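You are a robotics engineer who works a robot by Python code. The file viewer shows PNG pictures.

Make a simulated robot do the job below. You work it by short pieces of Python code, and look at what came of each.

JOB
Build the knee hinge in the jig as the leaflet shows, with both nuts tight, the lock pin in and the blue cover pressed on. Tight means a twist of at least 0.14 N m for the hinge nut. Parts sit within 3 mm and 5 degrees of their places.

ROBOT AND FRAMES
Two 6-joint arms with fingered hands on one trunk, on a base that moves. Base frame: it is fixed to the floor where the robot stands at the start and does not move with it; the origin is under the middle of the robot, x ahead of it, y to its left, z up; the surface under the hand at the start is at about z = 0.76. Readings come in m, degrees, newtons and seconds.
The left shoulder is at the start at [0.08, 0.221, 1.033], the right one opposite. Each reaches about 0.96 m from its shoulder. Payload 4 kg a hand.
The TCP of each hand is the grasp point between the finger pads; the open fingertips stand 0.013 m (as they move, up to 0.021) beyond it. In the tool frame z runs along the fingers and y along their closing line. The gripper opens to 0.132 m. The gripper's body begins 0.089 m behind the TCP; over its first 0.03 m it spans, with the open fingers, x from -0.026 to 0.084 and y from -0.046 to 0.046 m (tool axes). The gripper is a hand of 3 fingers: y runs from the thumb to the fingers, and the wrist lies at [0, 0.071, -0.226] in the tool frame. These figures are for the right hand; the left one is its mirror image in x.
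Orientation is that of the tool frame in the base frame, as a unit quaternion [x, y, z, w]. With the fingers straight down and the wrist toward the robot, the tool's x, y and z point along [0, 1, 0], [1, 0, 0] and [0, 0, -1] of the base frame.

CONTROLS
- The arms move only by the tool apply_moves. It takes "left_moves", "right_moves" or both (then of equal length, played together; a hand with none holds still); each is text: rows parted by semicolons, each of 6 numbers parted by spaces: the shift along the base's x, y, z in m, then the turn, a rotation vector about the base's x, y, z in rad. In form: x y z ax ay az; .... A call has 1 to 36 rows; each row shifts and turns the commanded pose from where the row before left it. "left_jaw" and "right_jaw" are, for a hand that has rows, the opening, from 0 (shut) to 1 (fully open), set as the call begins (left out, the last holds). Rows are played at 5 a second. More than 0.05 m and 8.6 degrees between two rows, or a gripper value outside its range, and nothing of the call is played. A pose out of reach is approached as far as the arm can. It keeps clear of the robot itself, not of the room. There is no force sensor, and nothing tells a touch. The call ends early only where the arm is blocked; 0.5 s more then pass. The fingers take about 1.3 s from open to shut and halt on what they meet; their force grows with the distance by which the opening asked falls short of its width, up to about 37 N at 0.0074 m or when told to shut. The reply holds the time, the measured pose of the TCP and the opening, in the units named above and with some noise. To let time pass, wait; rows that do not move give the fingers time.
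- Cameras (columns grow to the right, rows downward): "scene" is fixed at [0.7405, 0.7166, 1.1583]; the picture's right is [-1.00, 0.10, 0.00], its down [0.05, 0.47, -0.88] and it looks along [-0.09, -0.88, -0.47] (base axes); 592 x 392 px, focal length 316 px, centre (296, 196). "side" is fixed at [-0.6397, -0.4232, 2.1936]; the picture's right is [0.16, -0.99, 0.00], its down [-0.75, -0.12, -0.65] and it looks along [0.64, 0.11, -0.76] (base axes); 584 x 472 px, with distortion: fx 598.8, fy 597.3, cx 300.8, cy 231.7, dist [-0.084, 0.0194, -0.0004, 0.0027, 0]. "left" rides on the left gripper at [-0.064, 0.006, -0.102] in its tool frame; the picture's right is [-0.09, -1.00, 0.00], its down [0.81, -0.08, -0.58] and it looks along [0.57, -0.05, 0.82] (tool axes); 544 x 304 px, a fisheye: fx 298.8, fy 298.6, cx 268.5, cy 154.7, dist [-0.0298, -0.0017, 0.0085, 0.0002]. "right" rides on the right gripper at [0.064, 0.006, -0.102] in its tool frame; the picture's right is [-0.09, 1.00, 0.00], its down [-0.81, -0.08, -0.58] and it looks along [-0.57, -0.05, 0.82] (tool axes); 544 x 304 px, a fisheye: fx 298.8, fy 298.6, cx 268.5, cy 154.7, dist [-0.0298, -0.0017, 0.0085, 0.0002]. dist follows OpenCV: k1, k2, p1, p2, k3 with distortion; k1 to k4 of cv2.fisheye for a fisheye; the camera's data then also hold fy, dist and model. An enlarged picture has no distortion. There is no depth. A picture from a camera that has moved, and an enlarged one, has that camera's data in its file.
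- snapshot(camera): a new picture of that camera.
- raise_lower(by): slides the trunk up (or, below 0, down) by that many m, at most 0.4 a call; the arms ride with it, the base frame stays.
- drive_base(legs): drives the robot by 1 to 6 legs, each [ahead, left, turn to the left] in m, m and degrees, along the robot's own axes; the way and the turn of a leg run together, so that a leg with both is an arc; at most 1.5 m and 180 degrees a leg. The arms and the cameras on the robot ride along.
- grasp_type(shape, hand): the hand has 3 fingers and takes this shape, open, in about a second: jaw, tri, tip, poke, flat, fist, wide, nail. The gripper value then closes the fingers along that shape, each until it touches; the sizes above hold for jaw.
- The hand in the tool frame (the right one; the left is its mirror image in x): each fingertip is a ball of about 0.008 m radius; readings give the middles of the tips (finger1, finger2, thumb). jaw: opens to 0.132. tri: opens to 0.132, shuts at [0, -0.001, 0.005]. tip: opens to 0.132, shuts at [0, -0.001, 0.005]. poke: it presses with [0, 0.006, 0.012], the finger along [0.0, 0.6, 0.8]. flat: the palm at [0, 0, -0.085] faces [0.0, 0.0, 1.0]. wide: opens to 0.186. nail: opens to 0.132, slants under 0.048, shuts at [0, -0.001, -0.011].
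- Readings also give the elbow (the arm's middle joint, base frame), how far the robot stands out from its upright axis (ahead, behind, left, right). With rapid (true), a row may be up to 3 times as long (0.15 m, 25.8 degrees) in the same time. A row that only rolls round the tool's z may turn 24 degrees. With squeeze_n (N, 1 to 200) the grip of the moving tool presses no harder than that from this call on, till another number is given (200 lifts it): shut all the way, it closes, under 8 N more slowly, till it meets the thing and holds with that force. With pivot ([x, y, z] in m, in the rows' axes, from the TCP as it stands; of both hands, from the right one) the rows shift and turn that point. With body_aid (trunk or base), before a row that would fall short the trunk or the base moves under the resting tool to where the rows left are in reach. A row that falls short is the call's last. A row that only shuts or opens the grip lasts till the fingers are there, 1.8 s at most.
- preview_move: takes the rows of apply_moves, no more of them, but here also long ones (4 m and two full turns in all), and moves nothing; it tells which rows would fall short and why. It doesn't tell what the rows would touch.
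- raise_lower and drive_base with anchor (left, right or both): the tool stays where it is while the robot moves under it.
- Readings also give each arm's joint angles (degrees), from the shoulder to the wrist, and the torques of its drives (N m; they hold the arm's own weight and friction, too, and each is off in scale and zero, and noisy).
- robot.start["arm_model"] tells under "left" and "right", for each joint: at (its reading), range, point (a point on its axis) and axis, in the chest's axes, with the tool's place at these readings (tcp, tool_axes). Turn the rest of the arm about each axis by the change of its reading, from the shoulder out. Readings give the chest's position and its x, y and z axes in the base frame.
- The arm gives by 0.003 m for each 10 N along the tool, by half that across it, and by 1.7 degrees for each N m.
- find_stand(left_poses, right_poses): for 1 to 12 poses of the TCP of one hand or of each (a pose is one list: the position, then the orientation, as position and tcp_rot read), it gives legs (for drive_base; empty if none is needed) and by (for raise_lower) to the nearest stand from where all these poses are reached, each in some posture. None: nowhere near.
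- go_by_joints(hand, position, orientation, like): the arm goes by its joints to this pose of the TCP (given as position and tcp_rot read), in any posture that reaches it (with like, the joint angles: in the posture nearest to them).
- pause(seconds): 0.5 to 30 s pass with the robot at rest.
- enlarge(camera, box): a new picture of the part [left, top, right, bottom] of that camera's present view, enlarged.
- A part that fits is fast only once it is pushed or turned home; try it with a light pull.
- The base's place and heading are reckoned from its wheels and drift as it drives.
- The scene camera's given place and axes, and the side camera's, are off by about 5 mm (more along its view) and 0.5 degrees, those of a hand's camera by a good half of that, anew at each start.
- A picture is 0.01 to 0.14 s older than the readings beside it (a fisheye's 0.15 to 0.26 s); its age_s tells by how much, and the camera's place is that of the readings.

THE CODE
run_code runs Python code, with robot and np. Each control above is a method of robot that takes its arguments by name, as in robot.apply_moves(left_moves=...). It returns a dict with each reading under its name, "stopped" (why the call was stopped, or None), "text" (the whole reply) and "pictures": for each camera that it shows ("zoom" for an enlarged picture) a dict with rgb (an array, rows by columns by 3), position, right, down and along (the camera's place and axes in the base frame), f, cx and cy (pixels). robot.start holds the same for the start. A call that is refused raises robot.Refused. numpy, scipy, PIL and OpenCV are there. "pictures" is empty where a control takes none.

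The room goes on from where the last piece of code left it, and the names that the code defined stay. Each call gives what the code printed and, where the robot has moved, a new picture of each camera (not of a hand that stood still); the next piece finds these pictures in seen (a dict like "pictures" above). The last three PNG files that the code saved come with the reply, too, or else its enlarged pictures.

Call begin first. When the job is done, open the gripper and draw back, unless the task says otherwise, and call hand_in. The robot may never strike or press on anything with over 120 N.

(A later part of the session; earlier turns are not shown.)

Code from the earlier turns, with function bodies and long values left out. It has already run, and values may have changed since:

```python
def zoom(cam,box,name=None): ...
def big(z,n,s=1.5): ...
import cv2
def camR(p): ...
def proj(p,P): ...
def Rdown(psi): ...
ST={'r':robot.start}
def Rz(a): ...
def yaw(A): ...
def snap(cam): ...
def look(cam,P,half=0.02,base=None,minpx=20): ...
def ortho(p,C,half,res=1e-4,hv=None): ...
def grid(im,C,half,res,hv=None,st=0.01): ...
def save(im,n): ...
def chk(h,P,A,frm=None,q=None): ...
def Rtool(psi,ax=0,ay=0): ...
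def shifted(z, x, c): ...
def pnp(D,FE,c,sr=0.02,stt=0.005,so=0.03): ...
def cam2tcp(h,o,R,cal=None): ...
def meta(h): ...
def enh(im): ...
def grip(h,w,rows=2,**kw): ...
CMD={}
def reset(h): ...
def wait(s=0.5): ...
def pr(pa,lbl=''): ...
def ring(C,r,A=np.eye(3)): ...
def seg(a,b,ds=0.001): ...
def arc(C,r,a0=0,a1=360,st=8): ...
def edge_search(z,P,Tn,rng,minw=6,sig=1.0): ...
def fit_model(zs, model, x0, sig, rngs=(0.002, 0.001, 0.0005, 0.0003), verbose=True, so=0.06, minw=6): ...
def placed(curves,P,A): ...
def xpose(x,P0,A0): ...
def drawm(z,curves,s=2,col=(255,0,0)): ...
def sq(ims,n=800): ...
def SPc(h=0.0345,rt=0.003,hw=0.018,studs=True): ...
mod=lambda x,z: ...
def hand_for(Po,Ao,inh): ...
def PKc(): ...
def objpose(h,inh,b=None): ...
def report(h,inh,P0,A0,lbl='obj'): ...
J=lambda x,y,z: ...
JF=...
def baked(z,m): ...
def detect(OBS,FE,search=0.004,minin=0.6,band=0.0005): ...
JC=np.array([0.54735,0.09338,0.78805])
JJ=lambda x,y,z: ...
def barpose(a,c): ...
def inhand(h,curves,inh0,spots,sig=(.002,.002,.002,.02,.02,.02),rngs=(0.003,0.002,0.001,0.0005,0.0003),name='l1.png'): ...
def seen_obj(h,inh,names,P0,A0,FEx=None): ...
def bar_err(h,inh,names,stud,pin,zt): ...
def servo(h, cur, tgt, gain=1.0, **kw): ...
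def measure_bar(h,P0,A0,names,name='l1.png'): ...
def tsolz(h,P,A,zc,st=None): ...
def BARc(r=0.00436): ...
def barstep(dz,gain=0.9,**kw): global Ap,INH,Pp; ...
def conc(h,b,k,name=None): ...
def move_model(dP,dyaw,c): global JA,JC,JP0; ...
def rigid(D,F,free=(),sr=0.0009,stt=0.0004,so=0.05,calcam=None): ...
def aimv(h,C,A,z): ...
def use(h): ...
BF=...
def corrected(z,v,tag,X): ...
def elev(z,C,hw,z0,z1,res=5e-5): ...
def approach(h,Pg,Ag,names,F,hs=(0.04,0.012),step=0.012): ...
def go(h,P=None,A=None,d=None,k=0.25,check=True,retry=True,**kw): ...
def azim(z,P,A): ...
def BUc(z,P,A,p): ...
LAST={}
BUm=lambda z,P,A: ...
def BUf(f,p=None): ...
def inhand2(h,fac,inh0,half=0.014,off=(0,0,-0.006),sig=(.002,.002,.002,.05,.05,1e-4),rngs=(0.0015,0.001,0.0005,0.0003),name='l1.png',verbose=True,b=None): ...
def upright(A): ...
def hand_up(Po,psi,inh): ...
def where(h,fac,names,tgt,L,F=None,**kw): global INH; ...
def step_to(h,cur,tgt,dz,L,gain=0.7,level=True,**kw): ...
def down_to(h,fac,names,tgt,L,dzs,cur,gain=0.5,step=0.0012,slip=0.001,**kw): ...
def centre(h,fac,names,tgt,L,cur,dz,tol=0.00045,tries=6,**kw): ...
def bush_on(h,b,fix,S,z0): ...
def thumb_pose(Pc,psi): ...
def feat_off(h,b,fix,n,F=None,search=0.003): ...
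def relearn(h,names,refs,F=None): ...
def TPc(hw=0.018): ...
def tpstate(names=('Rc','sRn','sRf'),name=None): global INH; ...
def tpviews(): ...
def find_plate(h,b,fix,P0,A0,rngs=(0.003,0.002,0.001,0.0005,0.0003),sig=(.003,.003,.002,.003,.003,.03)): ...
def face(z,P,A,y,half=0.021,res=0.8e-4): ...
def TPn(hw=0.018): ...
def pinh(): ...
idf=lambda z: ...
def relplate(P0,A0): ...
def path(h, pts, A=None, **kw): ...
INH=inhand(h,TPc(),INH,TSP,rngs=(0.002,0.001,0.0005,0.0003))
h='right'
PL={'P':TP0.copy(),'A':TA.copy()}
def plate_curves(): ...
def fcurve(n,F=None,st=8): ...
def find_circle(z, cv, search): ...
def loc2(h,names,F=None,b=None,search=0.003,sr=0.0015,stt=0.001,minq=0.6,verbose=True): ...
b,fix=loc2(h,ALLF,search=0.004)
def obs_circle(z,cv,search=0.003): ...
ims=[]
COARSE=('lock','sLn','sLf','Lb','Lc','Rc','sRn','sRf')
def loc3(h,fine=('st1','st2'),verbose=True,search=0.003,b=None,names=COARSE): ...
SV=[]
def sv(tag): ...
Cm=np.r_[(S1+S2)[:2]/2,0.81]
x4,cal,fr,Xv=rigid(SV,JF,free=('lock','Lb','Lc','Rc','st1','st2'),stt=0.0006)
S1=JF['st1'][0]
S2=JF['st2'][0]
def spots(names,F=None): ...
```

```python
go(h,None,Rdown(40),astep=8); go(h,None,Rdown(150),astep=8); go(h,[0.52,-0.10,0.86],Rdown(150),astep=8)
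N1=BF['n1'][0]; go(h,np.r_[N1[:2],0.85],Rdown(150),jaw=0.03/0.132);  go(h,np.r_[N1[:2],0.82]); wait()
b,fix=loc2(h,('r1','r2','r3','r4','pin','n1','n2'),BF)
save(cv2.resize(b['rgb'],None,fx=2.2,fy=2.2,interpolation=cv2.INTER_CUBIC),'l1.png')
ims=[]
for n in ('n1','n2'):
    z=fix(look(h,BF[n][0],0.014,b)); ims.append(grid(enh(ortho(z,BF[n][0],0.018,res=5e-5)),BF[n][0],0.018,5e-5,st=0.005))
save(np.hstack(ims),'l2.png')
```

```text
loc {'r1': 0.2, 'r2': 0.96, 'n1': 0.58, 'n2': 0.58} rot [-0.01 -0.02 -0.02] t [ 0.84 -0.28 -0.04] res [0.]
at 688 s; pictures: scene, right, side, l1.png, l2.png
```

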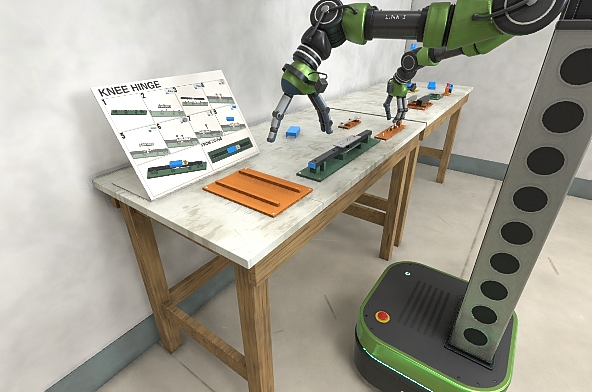

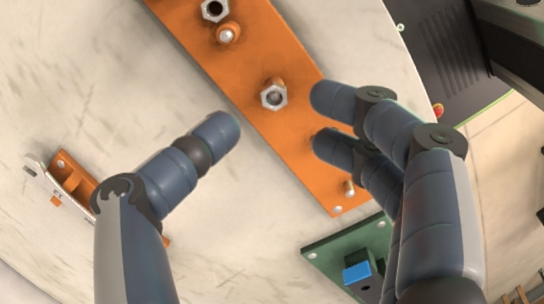

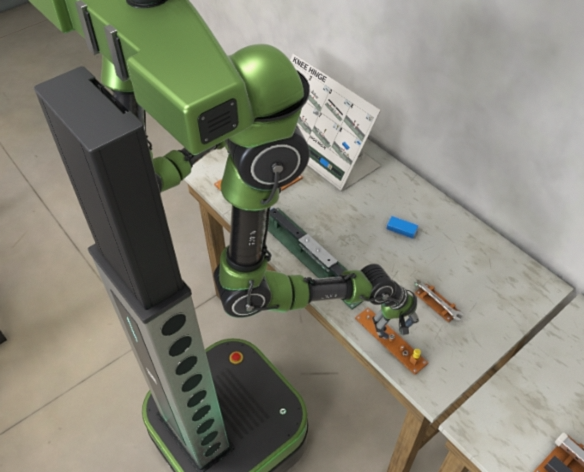

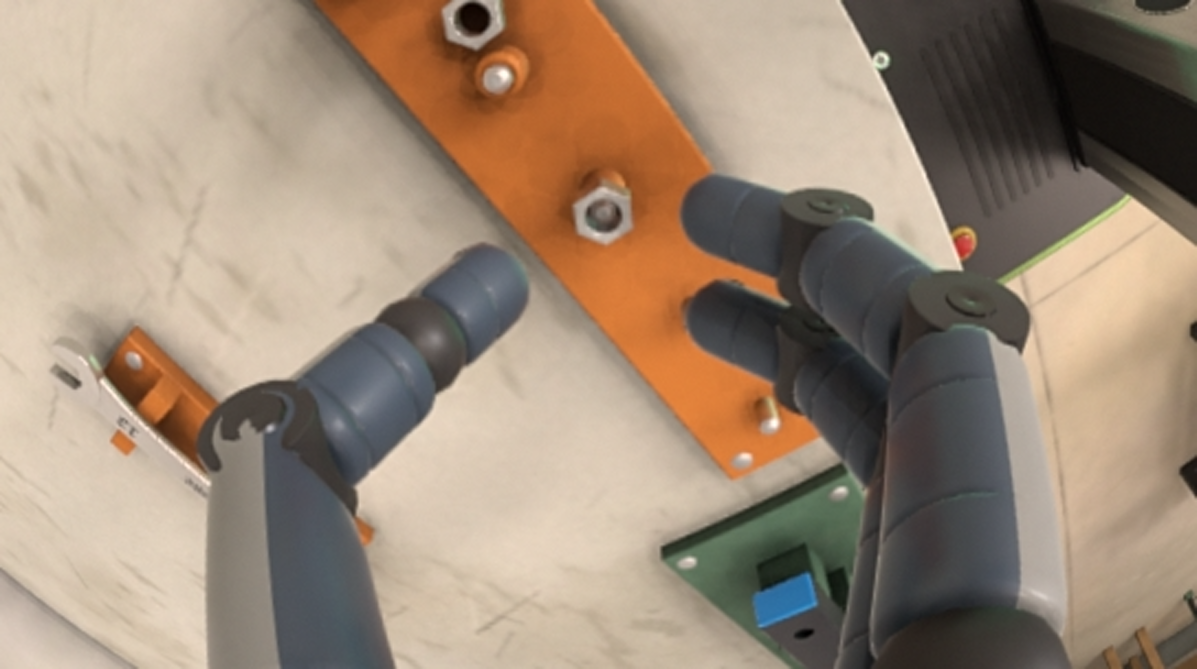

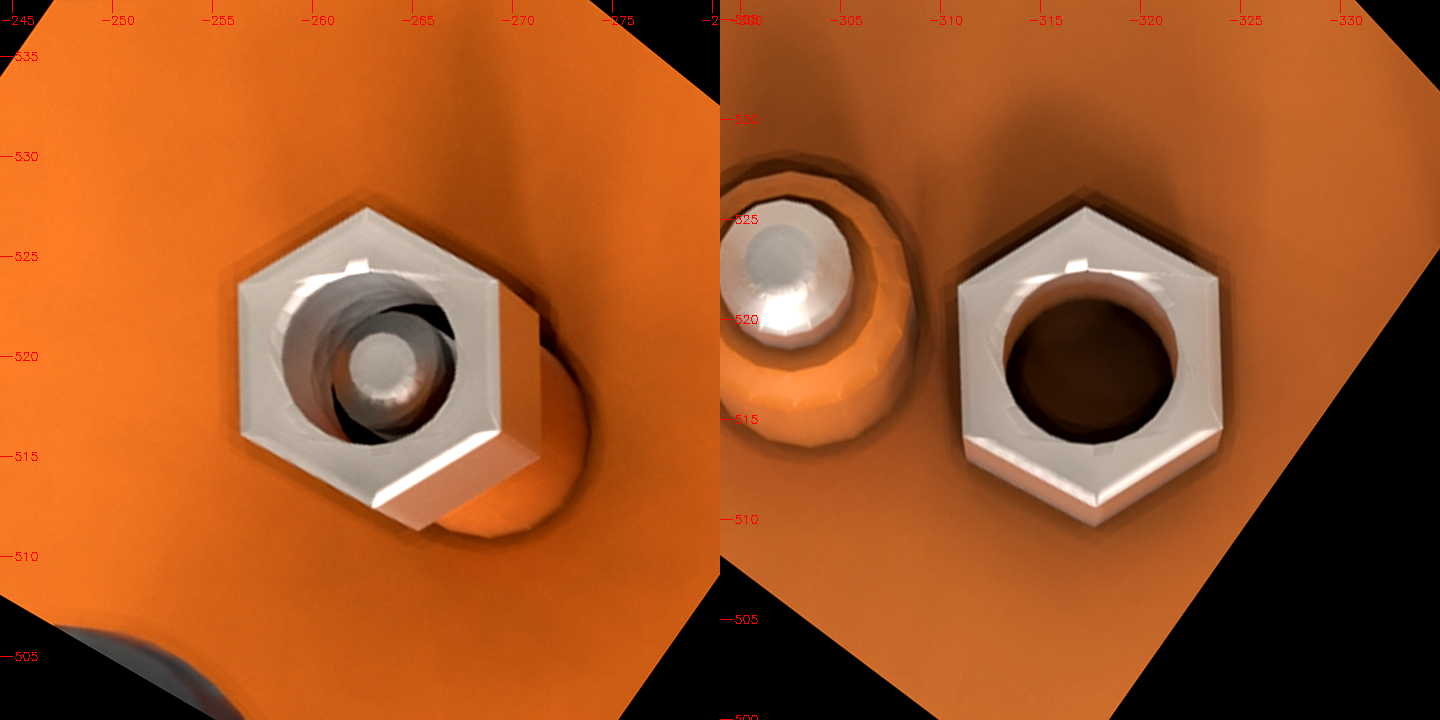

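```python
def NUc(az,side=True):
    R=0.0065/np.cos(np.pi/6); cs=[R*np.array([np.cos(a),np.sin(a),0]) for a in np.radians(np.arange(0,361,60))]; out=[arc((0,0,-0.0001),0.00435,st=6)]; dn=np.array([0,0,-0.0065])
    for i in range(6):
        a,b_=cs[i],cs[i+1]; a2,b2=a+(b_-a)*0.12,a+(b_-a)*0.88; vis=np.cos(np.radians(60*i+30-az))
        if vis<0.15: out.append(seg(a2+[0,0,-0.0001],b2+[0,0,-0.0001],0.0005))
        elif side and vis>0.35: out.append(seg(a2+dn,b2+dn,0.0005))
    return out
def find_nut(h,P0,A0,b=None,fix=idf,sig=(.002,.002,.0006,.002,.002,.1),search=0.003,rngs=(0.001,0.0005,0.0003),verbose=True,half=0.011):
    b=b or snap(h); z=fix(look(h,P0,half,b)); P0=np.array(P0,float)
    cv=NUc(azim(z,P0,A0))
    if search:
        P=np.vstack([c[0] for c in placed(cv,P0,A0)]); T=np.vstack([c[1] for c in placed(cv,P0,A0)]); d,s=find_circle(z,(P,T),search); P0=P0+d
    x,sd=fit_model([z],lambda x,z:placed(cv,*xpose(x,P0,A0)),np.zeros(6),sig,rngs,verbose=verbose); P,A=xpose(x,P0,A0)
    LAST['img']=drawm(z,placed(cv,P,A)); LAST['z']=z; LAST['b']=b; LAST['sd']=sd
    if verbose: print('nut',(P*1e3).round(2),'yaw %.1f'%((yaw(A)-90+30)%60-30),'tilt',np.degrees(A[:2,2]).round(1),'sd',(sd[:3]*1e3).round(2),np.degrees(sd[3:]).round(1))
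    return P,A
def rel_nut(h,P0,A0,**kw):
    # the nut's pose and the TCP's pose, both from one picture
    b=kw.pop('b',None) or snap(h); fix=kw.pop('fix',idf); P,A=find_nut(h,P0,A0,b=b,fix=fix,**kw); z=fix(b); Pt,At=cam2tcp(h,z['position'],camR(z)); return P,A,Pt,At
Pn,An,Pt,At=rel_nut(h,BF['n1'][0],np.eye(3),b=b); save(LAST['img'],'l1.png')
Pn2,An2=find_nut(h,BF['n2'][0],np.eye(3),b=b)
grip(h,0.016); wait(); print(ST['r']['right_fingertips'])
NOFF=np.array([0,0.0032,0.0032])   # nut's top centre in the tool frame
Ag=Rtool(yaw(An)-90+150,-1.5)
for dz in (0.012,0.005):
    go(h,CMD[h][0]+(Pn-Ag@NOFF+[0,0,dz]-Pt),Ag,k=0,step=0.008); wait()
    Pn,An,Pt,At=rel_nut(h,Pn,An); print('nut in tool',(At.T@(Pn-Pt)*1e3).round(2))
save(LAST['img'],'l2.png'); big(zoom('scene',[385,112,409,134]),'l3.png',1.5)
```

```text
edges 126 median err mm 0.013 inl 0.98
nut [ 518.98 -262.58  785.28] yaw 0.9 tilt [-0.  0.] sd [0.08 0.13 0.34] [0.1 0.1 0.8]
edges 126 median err mm 0.011 inl 0.99
nut [ 517.2  -317.18  773.89] yaw 1.8 tilt [-0. -0.] sd [0.08 0.02 0.34] [0.1 0.1 0.7]
[[0.0122, 0.0159, 0.0058], [-0.0128, 0.016, 0.005], [-0.0003, -0.017, 0.0036]]
edges 121 median err mm 0.012 inl 0.95
nut [ 519.18 -261.99  784.75] yaw 0.7 tilt [-0.  0.] sd [0.07 0.15 0.32] [0.1 0.1 0.8]
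nut in tool [ 0.49  4.04 14.95]
edges 125 median err mm 0.011 inl 0.98
nut [ 519.12 -262.27  785.09] yaw 1.0 tilt [-0. -0.] sd [0.07 0.15 0.29] [0.1 0.1 0.8]
nut in tool [0.08 3.28 8.81]
at 692 s; pictures: scene, right, side, l1.png, l2.png, l3.png
```

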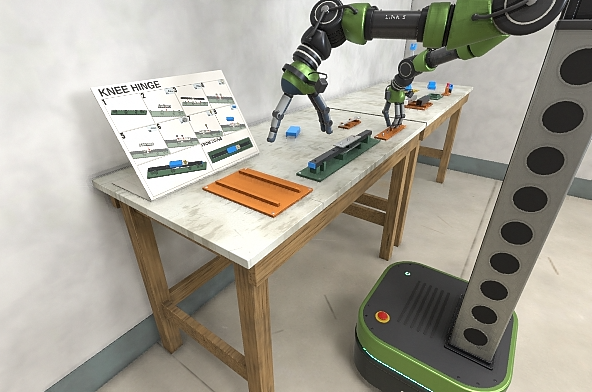

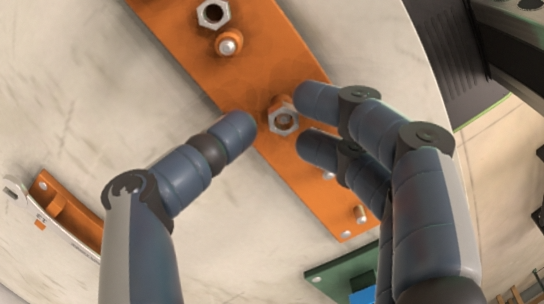

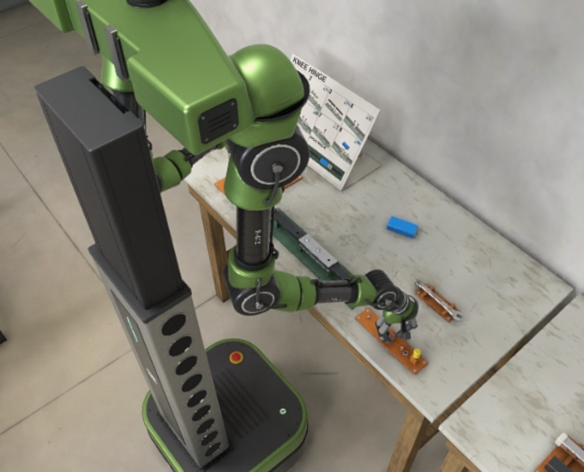

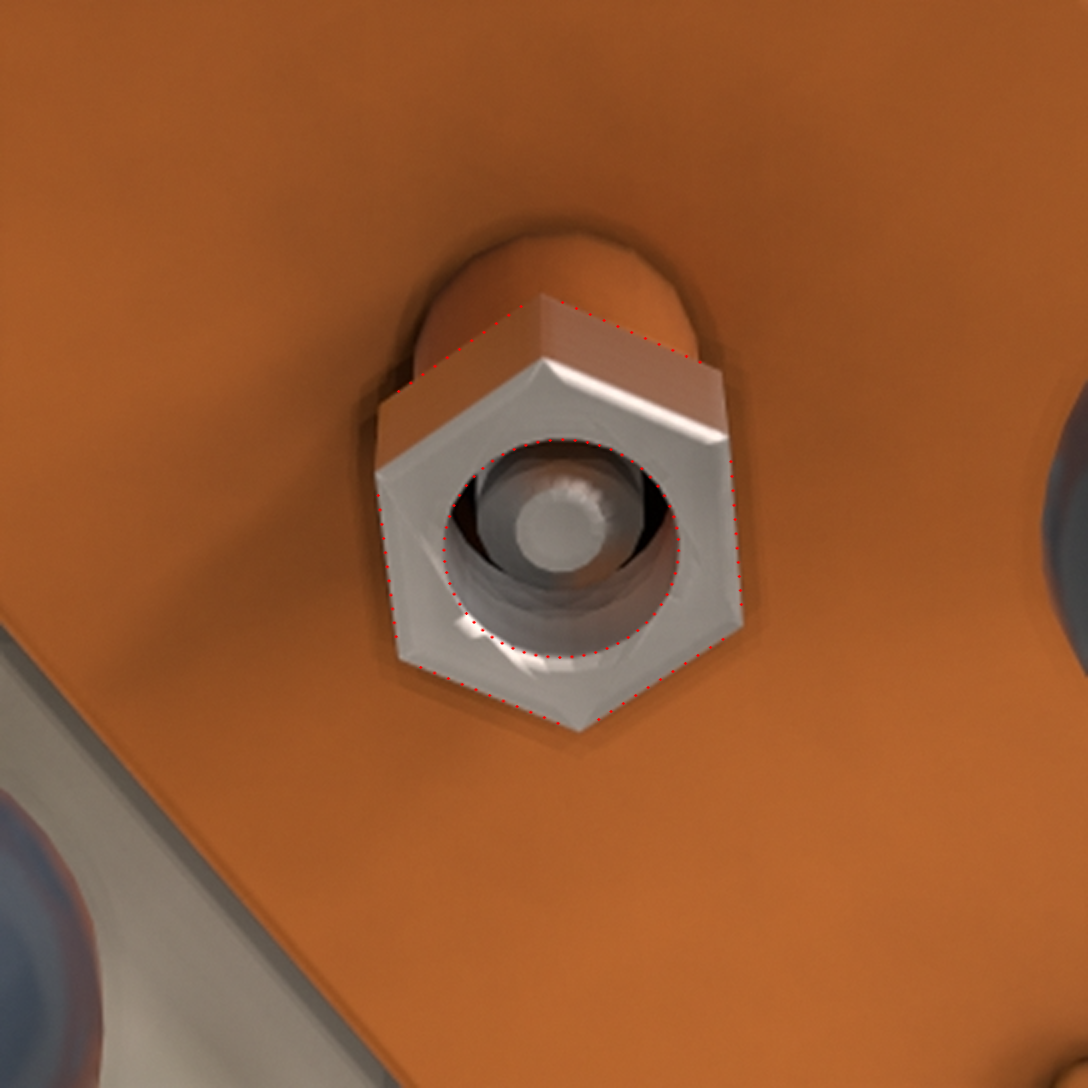

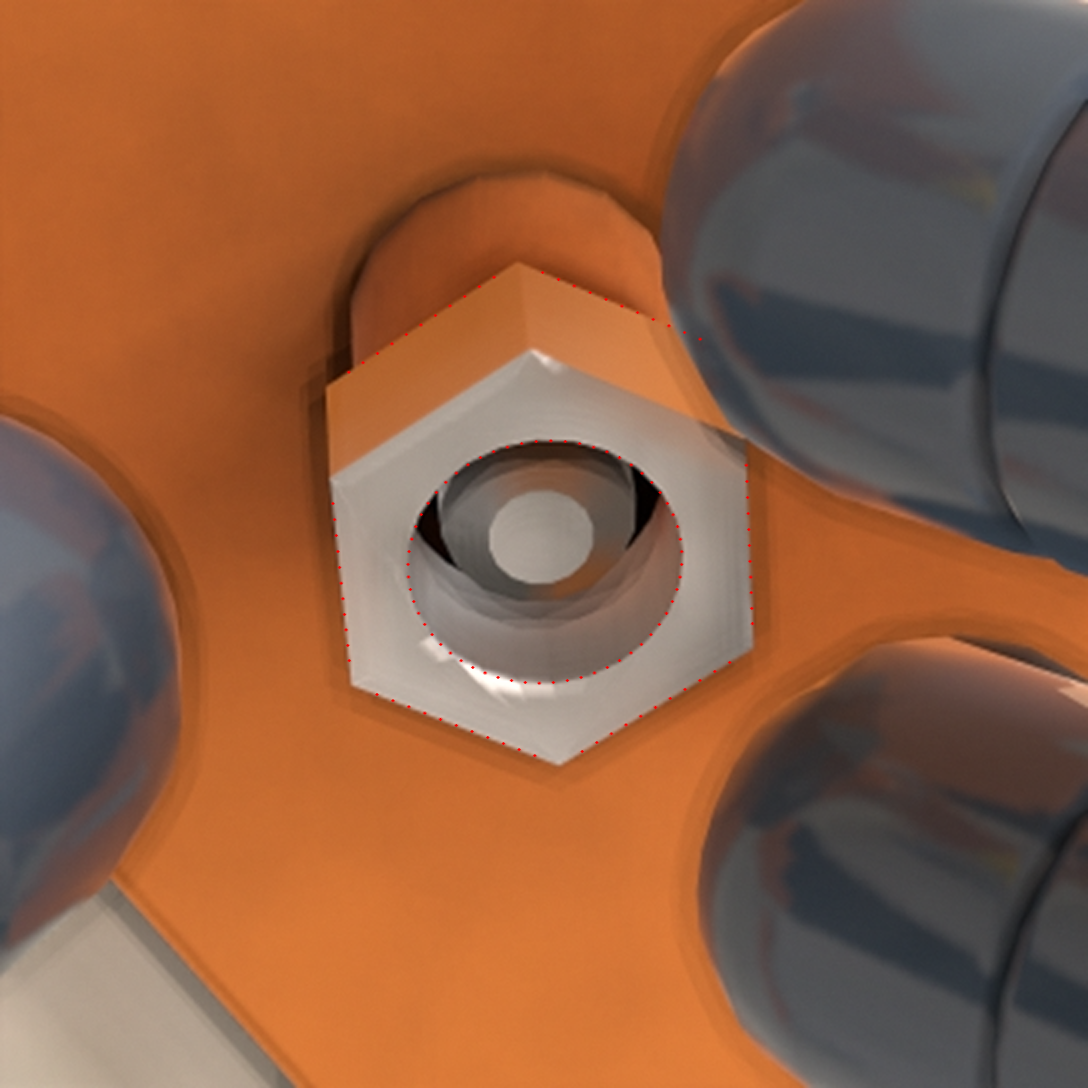

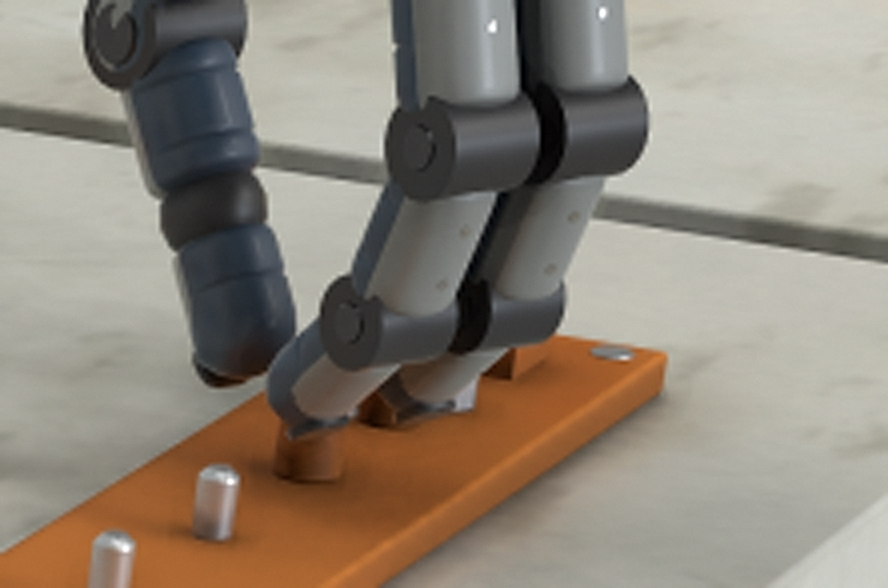

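```python
go(h,CMD[h][0]+(Pn-Ag@NOFF-Pt),Ag,k=0,step=0.003); wait()
Pn,An,Pt,At=rel_nut(h,Pn,An,search=0.0015); print('nut in tool',(At.T@(Pn-Pt)*1e3).round(2))
grip(h,0.0030,rows=2,squeeze_n=8); wait(); print(ST['r']['right_fingertips'],ST['r']['right_width'])
Pn,An,Pt,At=rel_nut(h,Pn,An,search=0.0015,sig=(.002,.002,.001,.05,.05,.1)); print('nut in tool',(At.T@(Pn-Pt)*1e3).round(2))
i1=LAST['img']
go(h,d=[0,0,0.003],k=0,step=0.0015); wait(); print(ST['r']['right_fingertips'],ST['r']['right_width'])
Pn,An,Pt,At=rel_nut(h,Pn+[0,0,0.003],An,search=0.0015,sig=(.002,.002,.001,.05,.05,.1)); print('nut in tool',(At.T@(Pn-Pt)*1e3).round(2))
save(sq([i1,LAST['img']],750),'l2.png')
```

```text
edges 126 median err mm 0.017 inl 1.00
nut [ 520.27 -262.57  784.18] yaw 1.0 tilt [-0. -0.] sd [0.08 0.15 0.28] [0.1 0.1 0.8]
nut in tool [-1.03  3.54  2.62]
[[0.0124, 0.0094, 0.004], [-0.0123, 0.0091, 0.004], [0.0002, -0.008, 0.0016]] 0.0061
edges 93 median err mm 0.020 inl 0.87
nut [ 518.72 -262.44  785.17] yaw 2.0 tilt [-3.5  0.9] sd [0.11 0.23 0.43] [0.9 1.2 1.4]
nut in tool [-0.28  5.01  1.57]
[[0.0124, 0.0094, 0.004], [-0.0123, 0.0091, 0.004], [0.0002, -0.008, 0.0016]] 0.006
edges 91 median err mm 0.016 inl 0.86
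nut [ 517.47 -263.02  788.57] yaw 1.9 tilt [-3.7  1.1] sd [0.11 0.23 0.43] [0.9 1.2 1.5]
nut in tool [-0.26  5.04  1.58]
at 697 s; pictures: scene, right, side, l2.png
```

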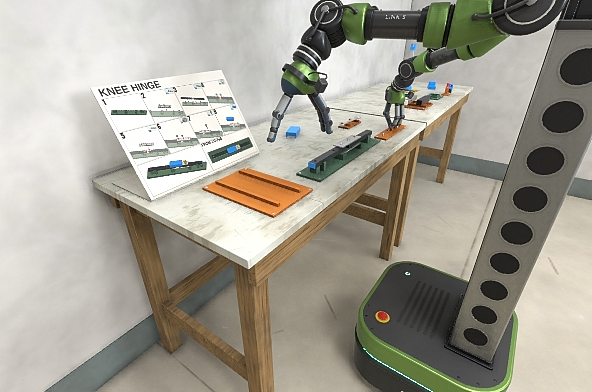

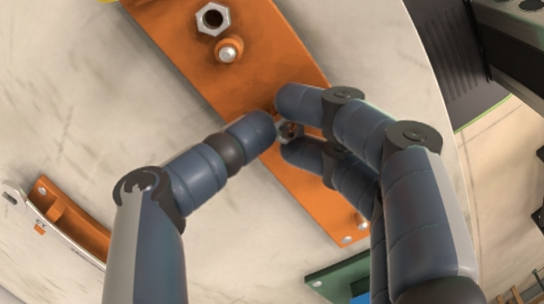

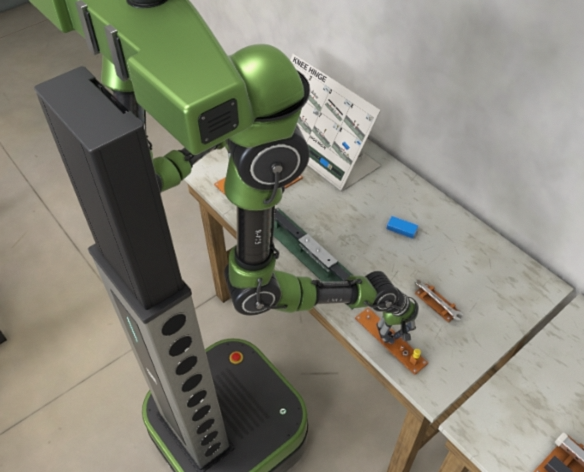

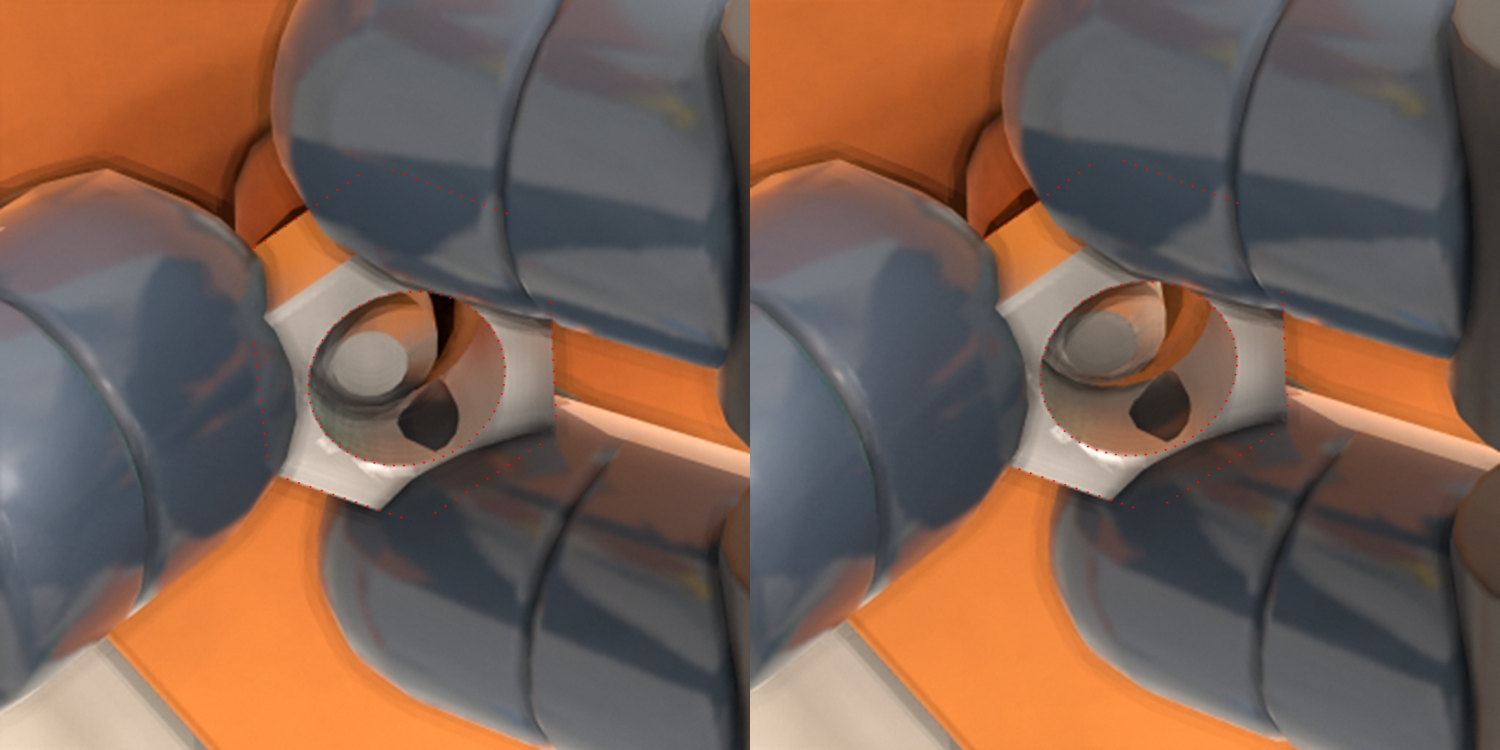

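```python
go(h,d=[0.0006,0,-0.0027],k=0,step=0.0015); wait()
grip(h,0.015); wait()
Pn,An,Pt,At=rel_nut(h,Pn+[0,0,-0.003],Rz(yaw(An)-90),search=0.003); print('nut in tool',(At.T@(Pn-Pt)*1e3).round(2))
NOFF=np.array([0,0.0036,0.0042])
Ag=Rtool((yaw(An)-90+30)%60-30+150,-2.0)
for i in range(2):
    e=Pn-Ag@NOFF-Pt
    if i and np.abs(e).max()<0.0006: break
    go(h,CMD[h][0]+e,Ag,k=0,n=1); wait()
    Pn,An,Pt,At=rel_nut(h,Pn,An,search=0.0015); print('nut in tool',(At.T@(Pn-Pt)*1e3).round(2))
grip(h,0.0045,rows=2,squeeze_n=3); wait(); print(ST['r']['right_fingertips'],ST['r']['right_width'])
Pn,An,Pt,At=rel_nut(h,Pn,An,search=0.0015,sig=(.002,.002,.001,.05,.05,.1)); print('nut in tool',(At.T@(Pn-Pt)*1e3).round(2))
save(LAST['img'],'l2.png')
```

```text
edges 126 median err mm 0.082 inl 0.77
nut [ 519.05 -264.46  784.88] yaw 0.2 tilt [ 0. -0.] sd [0.11 0.21 0.39] [0.1 0.1 1.2]
nut in tool [0.31 2.05 1.62]
edges 124 median err mm 0.080 inl 0.65
nut [ 519.03 -263.86  784.55] yaw 0.3 tilt [ 0. -0.] sd [0.1  0.2  0.39] [0.1 0.1 1.2]
nut in tool [0.24 3.82 5.13]
edges 126 median err mm 0.070 inl 0.70
nut [ 520.69 -263.94  784.16] yaw 0.2 tilt [ 0. -0.] sd [0.1  0.2  0.38] [0.1 0.1 1.2]
nut in tool [-0.45  4.06  4.41]
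[[0.0119, 0.0101, 0.0054], [-0.0128, 0.0104, 0.005], [0.0008, -0.0107, 0.0034]] 0.009
edges 103 median err mm 0.086 inl 0.66
nut [ 521.41 -264.37  783.57] yaw -0.2 tilt [ 3.6 -4.9] sd [0.16 0.34 0.67] [1.5 1.7 1.6]
nut in tool [-0.34  2.9   5.06]
at 703 s; pictures: scene, side, l2.png
```

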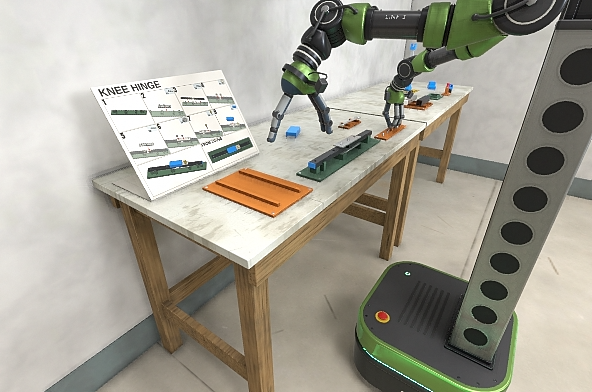

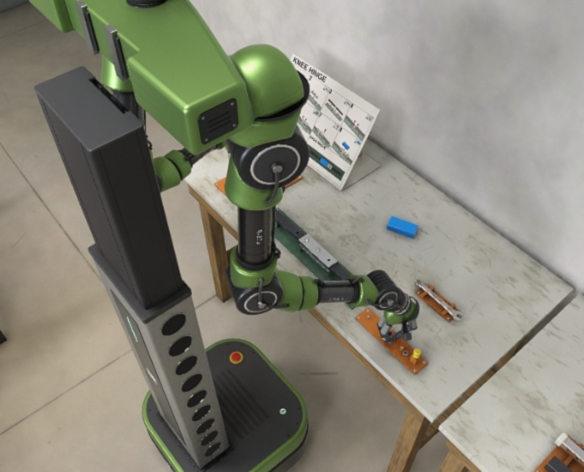

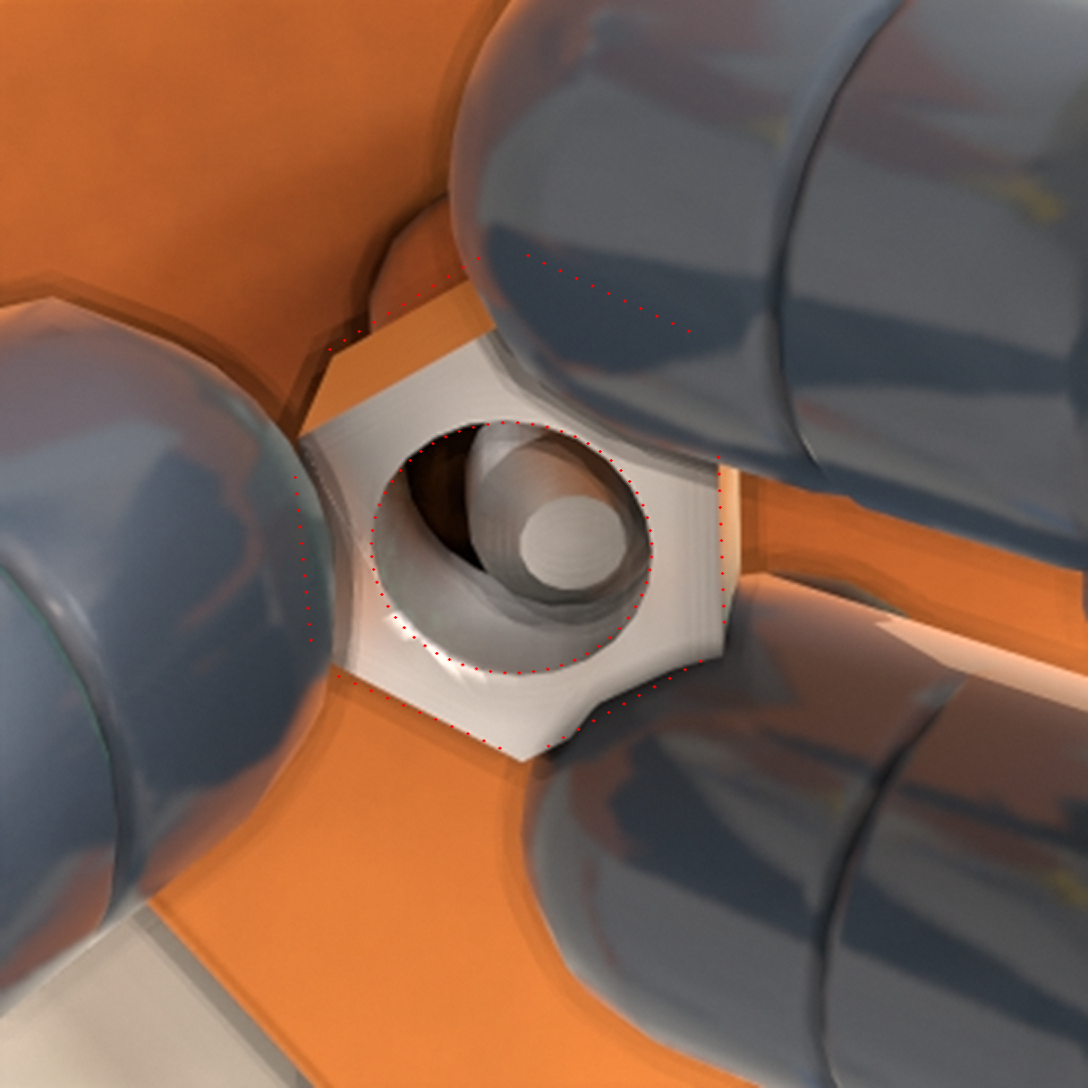

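```python
FREE=(.002,.002,.001,.2,.2,.1)
for i in range(2): Pn,An,Pt,At=rel_nut(h,Pn,An,search=0,sig=FREE)
print('nut in tool',(At.T@(Pn-Pt)*1e3).round(2)); i1=LAST['img']
grip(h,0.016); wait()
for i in range(2): Pn,An,Pt,At=rel_nut(h,Pn,An,search=0.001,sig=FREE)
print('nut in tool',(At.T@(Pn-Pt)*1e3).round(2))
save(sq([i1,LAST['img']],750),'l2.png')
```

```text
edges 105 median err mm 0.013 inl 0.90
nut [ 521.43 -264.31  783.45] yaw -1.2 tilt [ 8.1 -9.2] sd [0.12 0.26 0.51] [0.8 1.2 1.2]
edges 96 median err mm 0.013 inl 0.91
nut [ 521.45 -264.28  783.4 ] yaw -1.5 tilt [ 8.  -9.3] sd [0.13 0.27 0.53] [0.8 1.3 1.3]
nut in tool [-0.43  2.91  5.23]
edges 114 median err mm 0.007 inl 0.98
nut [ 521.17 -264.15  783.3 ] yaw 4.4 tilt [ 5.4 -8.3] sd [0.09 0.17 0.34] [0.7 0.8 0.9]
edges 115 median err mm 0.005 inl 0.97
nut [ 521.18 -264.15  783.29] yaw 4.5 tilt [ 5.4 -8.3] sd [0.09 0.17 0.33] [0.7 0.9 0.9]
nut in tool [-0.54  3.6   5.27]
at 705 s; pictures: scene, right, side, l2.png
```

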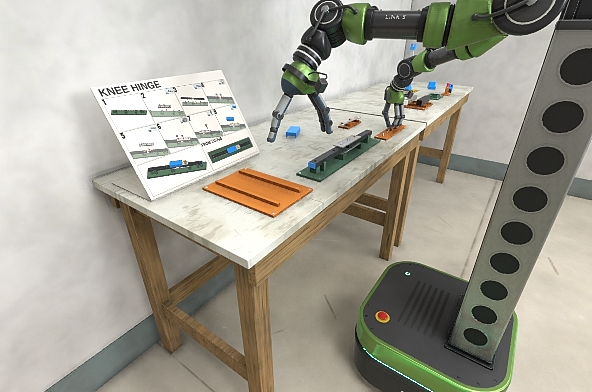

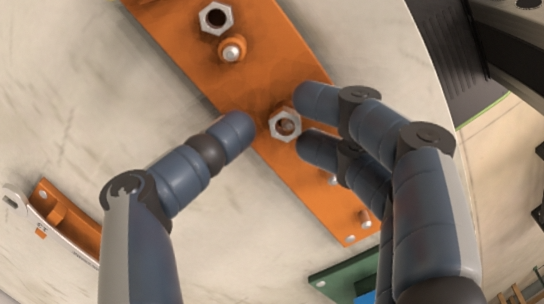

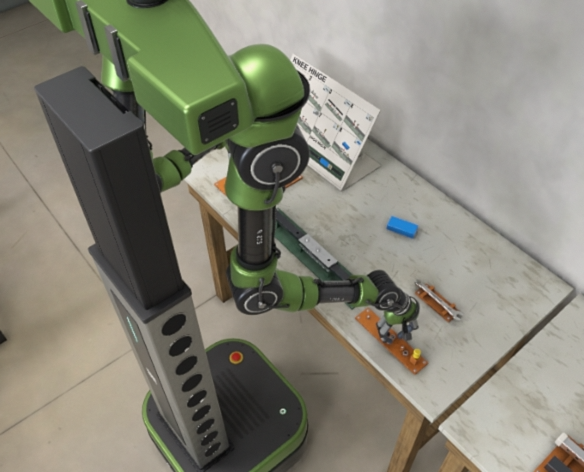

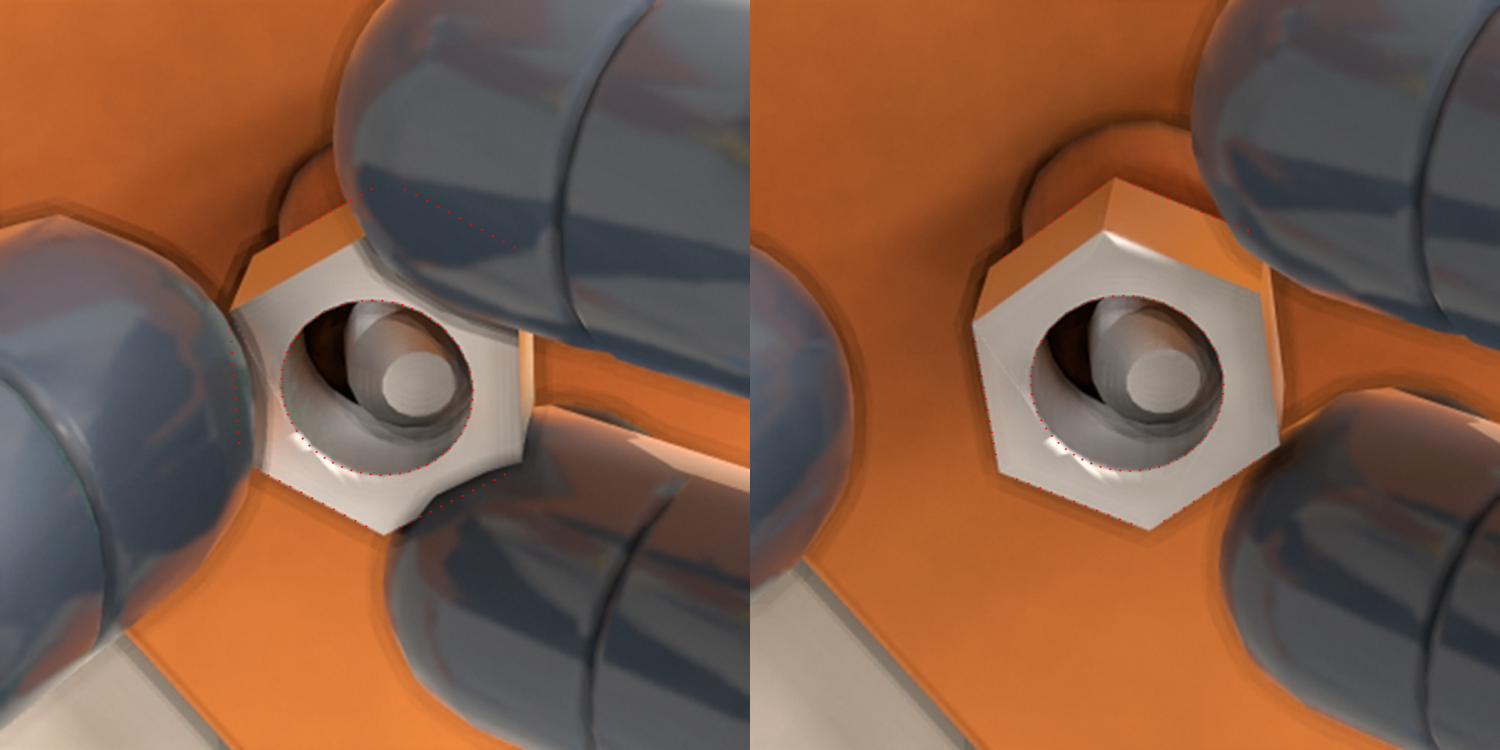

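```python
NOFF=np.array([0,0.0038,0.0040])
def nut_hand(An,psi,roll=-2.5):
    # tool orientation with the thumb on a flat, heading nearest to psi
    y0=yaw(An)-90; k=round((psi-y0-30)/60); return An@Rtool(30+60*k,roll)
Ag=nut_hand(An,150); print(yaw(Ag),chk(h,Pn-Ag@NOFF,Ag))
go(h,CMD[h][0]+(Pn-Ag@NOFF-Pt)+[0,0,0.003],Ag,k=0,n=4); wait()
for i in range(3):
    Pn,An,Pt,At=rel_nut(h,Pn,An,search=0.002,sig=FREE); print('nut in tool',(At.T@(Pn-Pt)*1e3).round(2))
    e=Pn-Ag@NOFF-Pt
    if np.abs(e).max()<0.0006: break
    go(h,CMD[h][0]+e,Ag,k=0,n=1); wait()
grip(h,0.0045,rows=2,squeeze_n=3); wait(); print(ST['r']['right_fingertips'],ST['r']['right_width'])
def nut_inh(h,verbose=True,sig=(.002,.002,.001,.1,.1,.1),search=0.001,b=None):
    global INH
    b=b or snap(h); Pt,At=cam2tcp(h,b['position'],camR(b)); P,A=find_nut(h,Pt+At@INH[0],At@INH[1],b=b,sig=sig,search=search,verbose=False)
    INH=(At.T@(P-Pt),At.T@A); ax=INH[1][:,2]
    if verbose: print('in hand',(INH[0]*1e3).round(2),'tilt x,y',np.degrees(ax[:2]).round(1),'twist %.1f'%((np.degrees(np.arctan2(INH[1][1,0],INH[1][0,0]))+30)%60-30),'sd',(LAST['sd'][:3]*1e3).round(2),np.degrees(LAST['sd'][3:]).round(1),'w',ST['r'][h+'_width'])
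    return P,A,Pt,At
INH=(At.T@(Pn-Pt),At.T@An); Pn,An,Pt,At=nut_inh(h); i1=LAST['img']
go(h,d=[-0.0007,0.0007,0.0025],k=0,n=2); wait(); Pn,An,Pt,At=nut_inh(h)
save(sq([i1,LAST['img']],750),'l2.png')
```

```text
155.46306609615007 (np.float64(-12.2), array([  27. ,   -6.4,    0. ,   75. ,    7.8,  -39.9, -184.2]), np.float64(1.18))
Traceback (most recent call last):
  File "code135", line 7, in <module>
    go(h,CMD[h][0]+(Pn-Ag@NOFF-Pt)+[0,0,0.003],Ag,k=0,n=4); wait()
    ~~^^^^^^^^^^^^^^^^^^^^^^^^^^^^^^^^^^^^^^^^^^^^^^^^^^^^
  File "code68", line 6, in go
    if c[0]<1.5: raise RuntimeError(f'joint limit {c}')
                 ^^^^^^^^^^^^^^^^^^^^^^^^^^^^^^^^^^^^^^
RuntimeError: joint limit (np.float64(-11.8), array([  26.9,   -6.9,    0. ,   76.3,    7.6,  -40.7, -183.8]), np.float64(1.18))
at 705 s; pictures: none, as the robot has not moved
```

```python
Ag=nut_hand(An,95); print(yaw(Ag),chk(h,Pn-Ag@NOFF,Ag))
go(h,d=[0,0,0.012],k=0,step=0.006)
go(h,CMD[h][0]+(Pn-Ag@NOFF-Pt),Ag,k=0,astep=7); wait()
Pn,An,Pt,At=rel_nut(h,Pn,An,search=0.003,sig=FREE); print('nut in tool',(At.T@(Pn-Pt)*1e3).round(2))
go(h,CMD[h][0]+(Pn-Ag@(NOFF+[0,0,0.003])-Pt),Ag,k=0,step=0.004); wait()
for i in range(3):
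    Pn,An,Pt,At=rel_nut(h,Pn,An,search=0.002,sig=FREE); print('nut in tool',(At.T@(Pn-Pt)*1e3).round(2))
    e=Pn-Ag@NOFF-Pt
    if np.abs(e).max()<0.0006: break
    go(h,CMD[h][0]+e,Ag,k=0,n=1); wait()
grip(h,0.0045,rows=2,squeeze_n=3); wait(); print(ST['r']['right_fingertips'],ST['r']['right_width'])
def nut_inh(h,verbose=True,sig=(.002,.002,.001,.1,.1,.1),search=0.001,b=None):
    global INH
    b=b or snap(h); Pt,At=cam2tcp(h,b['position'],camR(b)); P,A=find_nut(h,Pt+At@INH[0],At@INH[1],b=b,sig=sig,search=search,verbose=False)
    INH=(At.T@(P-Pt),At.T@A); ax=INH[1][:,2]
    if verbose: print('in hand',(INH[0]*1e3).round(2),'tilt x,y',np.degrees(ax[:2]).round(1),'twist %.1f'%((np.degrees(np.arctan2(INH[1][1,0],INH[1][0,0]))+30)%60-30),'sd',(LAST['sd'][:3]*1e3).round(2),np.degrees(LAST['sd'][3:]).round(1),'w',ST['r'][h+'_width'])
    return P,A,Pt,At
INH=(At.T@(Pn-Pt),At.T@An); Pn,An,Pt,At=nut_inh(h); i1=LAST['img']
go(h,d=[-0.0007,0.0007,0.0025],k=0,n=2); wait(); Pn,An,Pt,At=nut_inh(h)
save(sq([i1,LAST['img']],750),'l2.png')
```

```text
94.26600589139979 (np.float64(20.8), array([  18.4,   -1.6,    0. ,   70.1,  -31.4,  -64.4, -101.3]), np.float64(1.18))
edges 126 median err mm 0.015 inl 0.94
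nut [ 520.16 -263.74  784.81] yaw 4.7 tilt [ 5.2 -8.3] sd [0.15 0.08 0.35] [1.  0.6 0.8]
nut in tool [-2.38  1.43 14.68]
edges 123 median err mm 0.008 inl 0.95
nut [ 521.38 -264.35  785.04] yaw 4.8 tilt [ 5.3 -8.2] sd [0.14 0.08 0.33] [0.9 0.7 0.8]
nut in tool [0.48 4.03 7.27]
!! off by 3.3 mm 0.3 deg ["right joints allow a turn about the tool's z of: [300.0, -50.0]"]
edges 126 median err mm 0.008 inl 0.95
nut [ 520.18 -265.93  785.27] yaw 4.6 tilt [ 5.3 -8.4] sd [0.14 0.08 0.32] [0.9 0.6 0.8]
nut in tool [-0.29  3.57  4.41]
[[0.012, 0.0113, 0.0044], [-0.0116, 0.0113, 0.0052], [-0.0006, -0.0107, 0.0023]] 0.0085
in hand [-0.18  3.21  4.39] tilt x,y [1.1 1.9] twist 0.3 sd [0.19 0.11 0.42] [1.3 0.8 1.1] w 0.0085
in hand [-0.19  2.85  4.35] tilt x,y [-0.6  2.6] twist -0.0 sd [0.18 0.11 0.42] [1.2 0.7 1.1] w 0.0076
at 714 s; pictures: scene, right, side, l2.png
```

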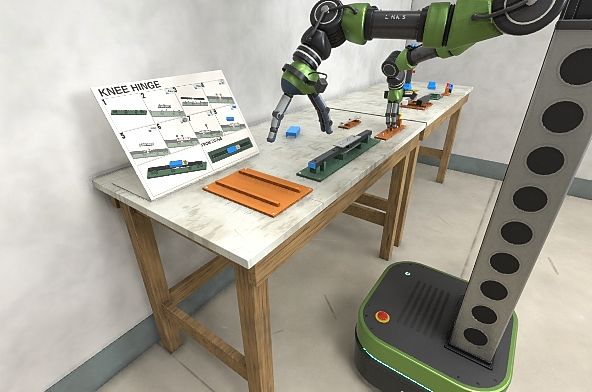

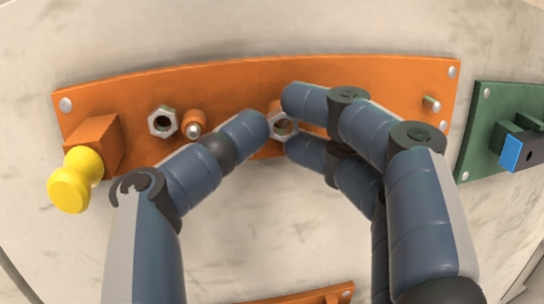

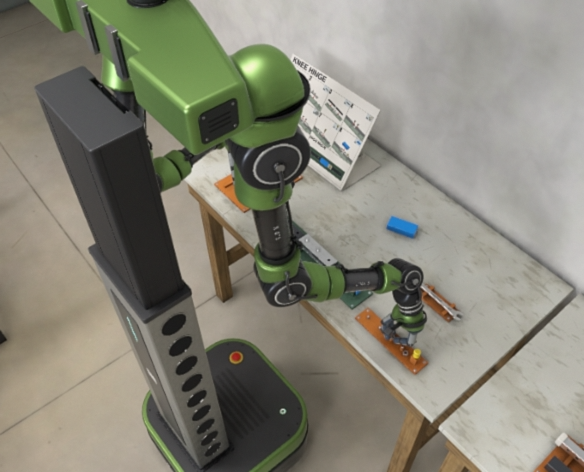

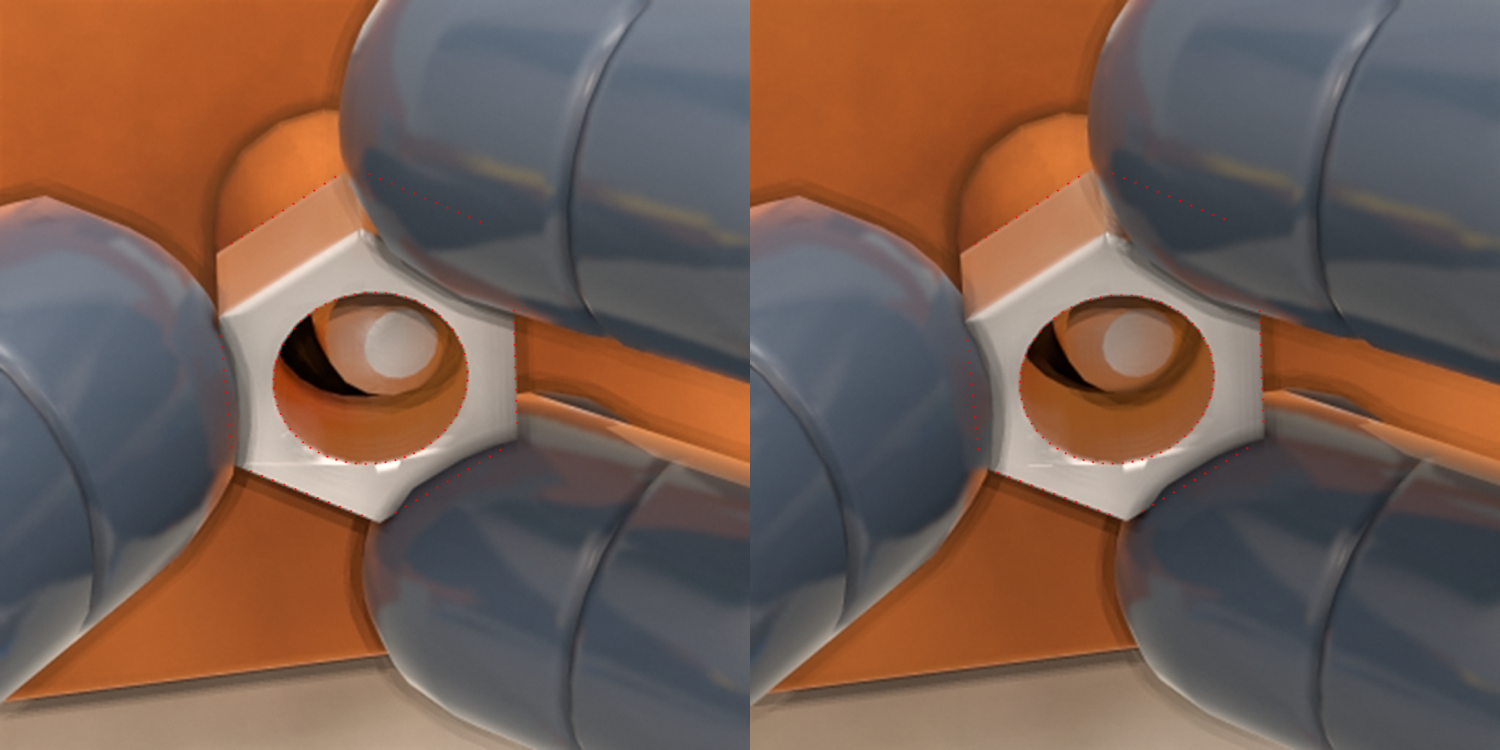

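```python
go(h,d=[-0.0003,0.0003,0.003],k=0,n=2); wait(); Pn,An,Pt,At=nut_inh(h)
go(h,d=[0,0,0.003],k=0,n=2); wait(); Pn,An,Pt,At=nut_inh(h); print(Pn)
servo(h,(Pn,An),(Pn+[-0.0005,0.0005,0.001],upright(An)),astep=3); wait(); Pn,An,Pt,At=nut_inh(h); print(Pn)
for i in range(3):
    go(h,d=[0,0,0.002*(-1)**i],k=0,n=3); wait(); Pn,An,Pt,At=nut_inh(h)
print(ST['r']['right_fingertips']); save(LAST['img'],'l2.png')
```

```text
in hand [-0.19  2.85  4.36] tilt x,y [-0.5  2.6] twist 0.1 sd [0.18 0.1  0.41] [1.2 0.7 1. ] w 0.0076
in hand [-0.    3.06  4.5 ] tilt x,y [2.5 2.7] twist 0.5 sd [0.19 0.11 0.42] [1.3 0.8 1.1] w 0.0062
[ 0.5189 -0.2632  0.7922]
in hand [-0.08  2.89  4.43] tilt x,y [2.2 3. ] twist -0.1 sd [0.21 0.05 0.42] [1.3 0.8 1.1] w 0.0061
[ 0.5184 -0.2641  0.7936]
in hand [-0.05  2.89  4.36] tilt x,y [2. 3.] twist -0.1 sd [0.21 0.05 0.42] [1.2 0.8 1.1] w 0.0061
in hand [-0.1   2.9   4.47] tilt x,y [2.1 3.2] twist -0.1 sd [0.22 0.05 0.43] [1.3 0.9 1.2] w 0.0061
in hand [-0.08  2.89  4.43] tilt x,y [2.  3.2] twist -0.1 sd [0.22 0.05 0.43] [1.3 0.9 1.1] w 0.0061
[[0.0121, 0.0102, 0.0046], [-0.0117, 0.0105, 0.0054], [0.0003, -0.0106, 0.0027]]
at 722 s; pictures: scene, right, side, l2.png
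```

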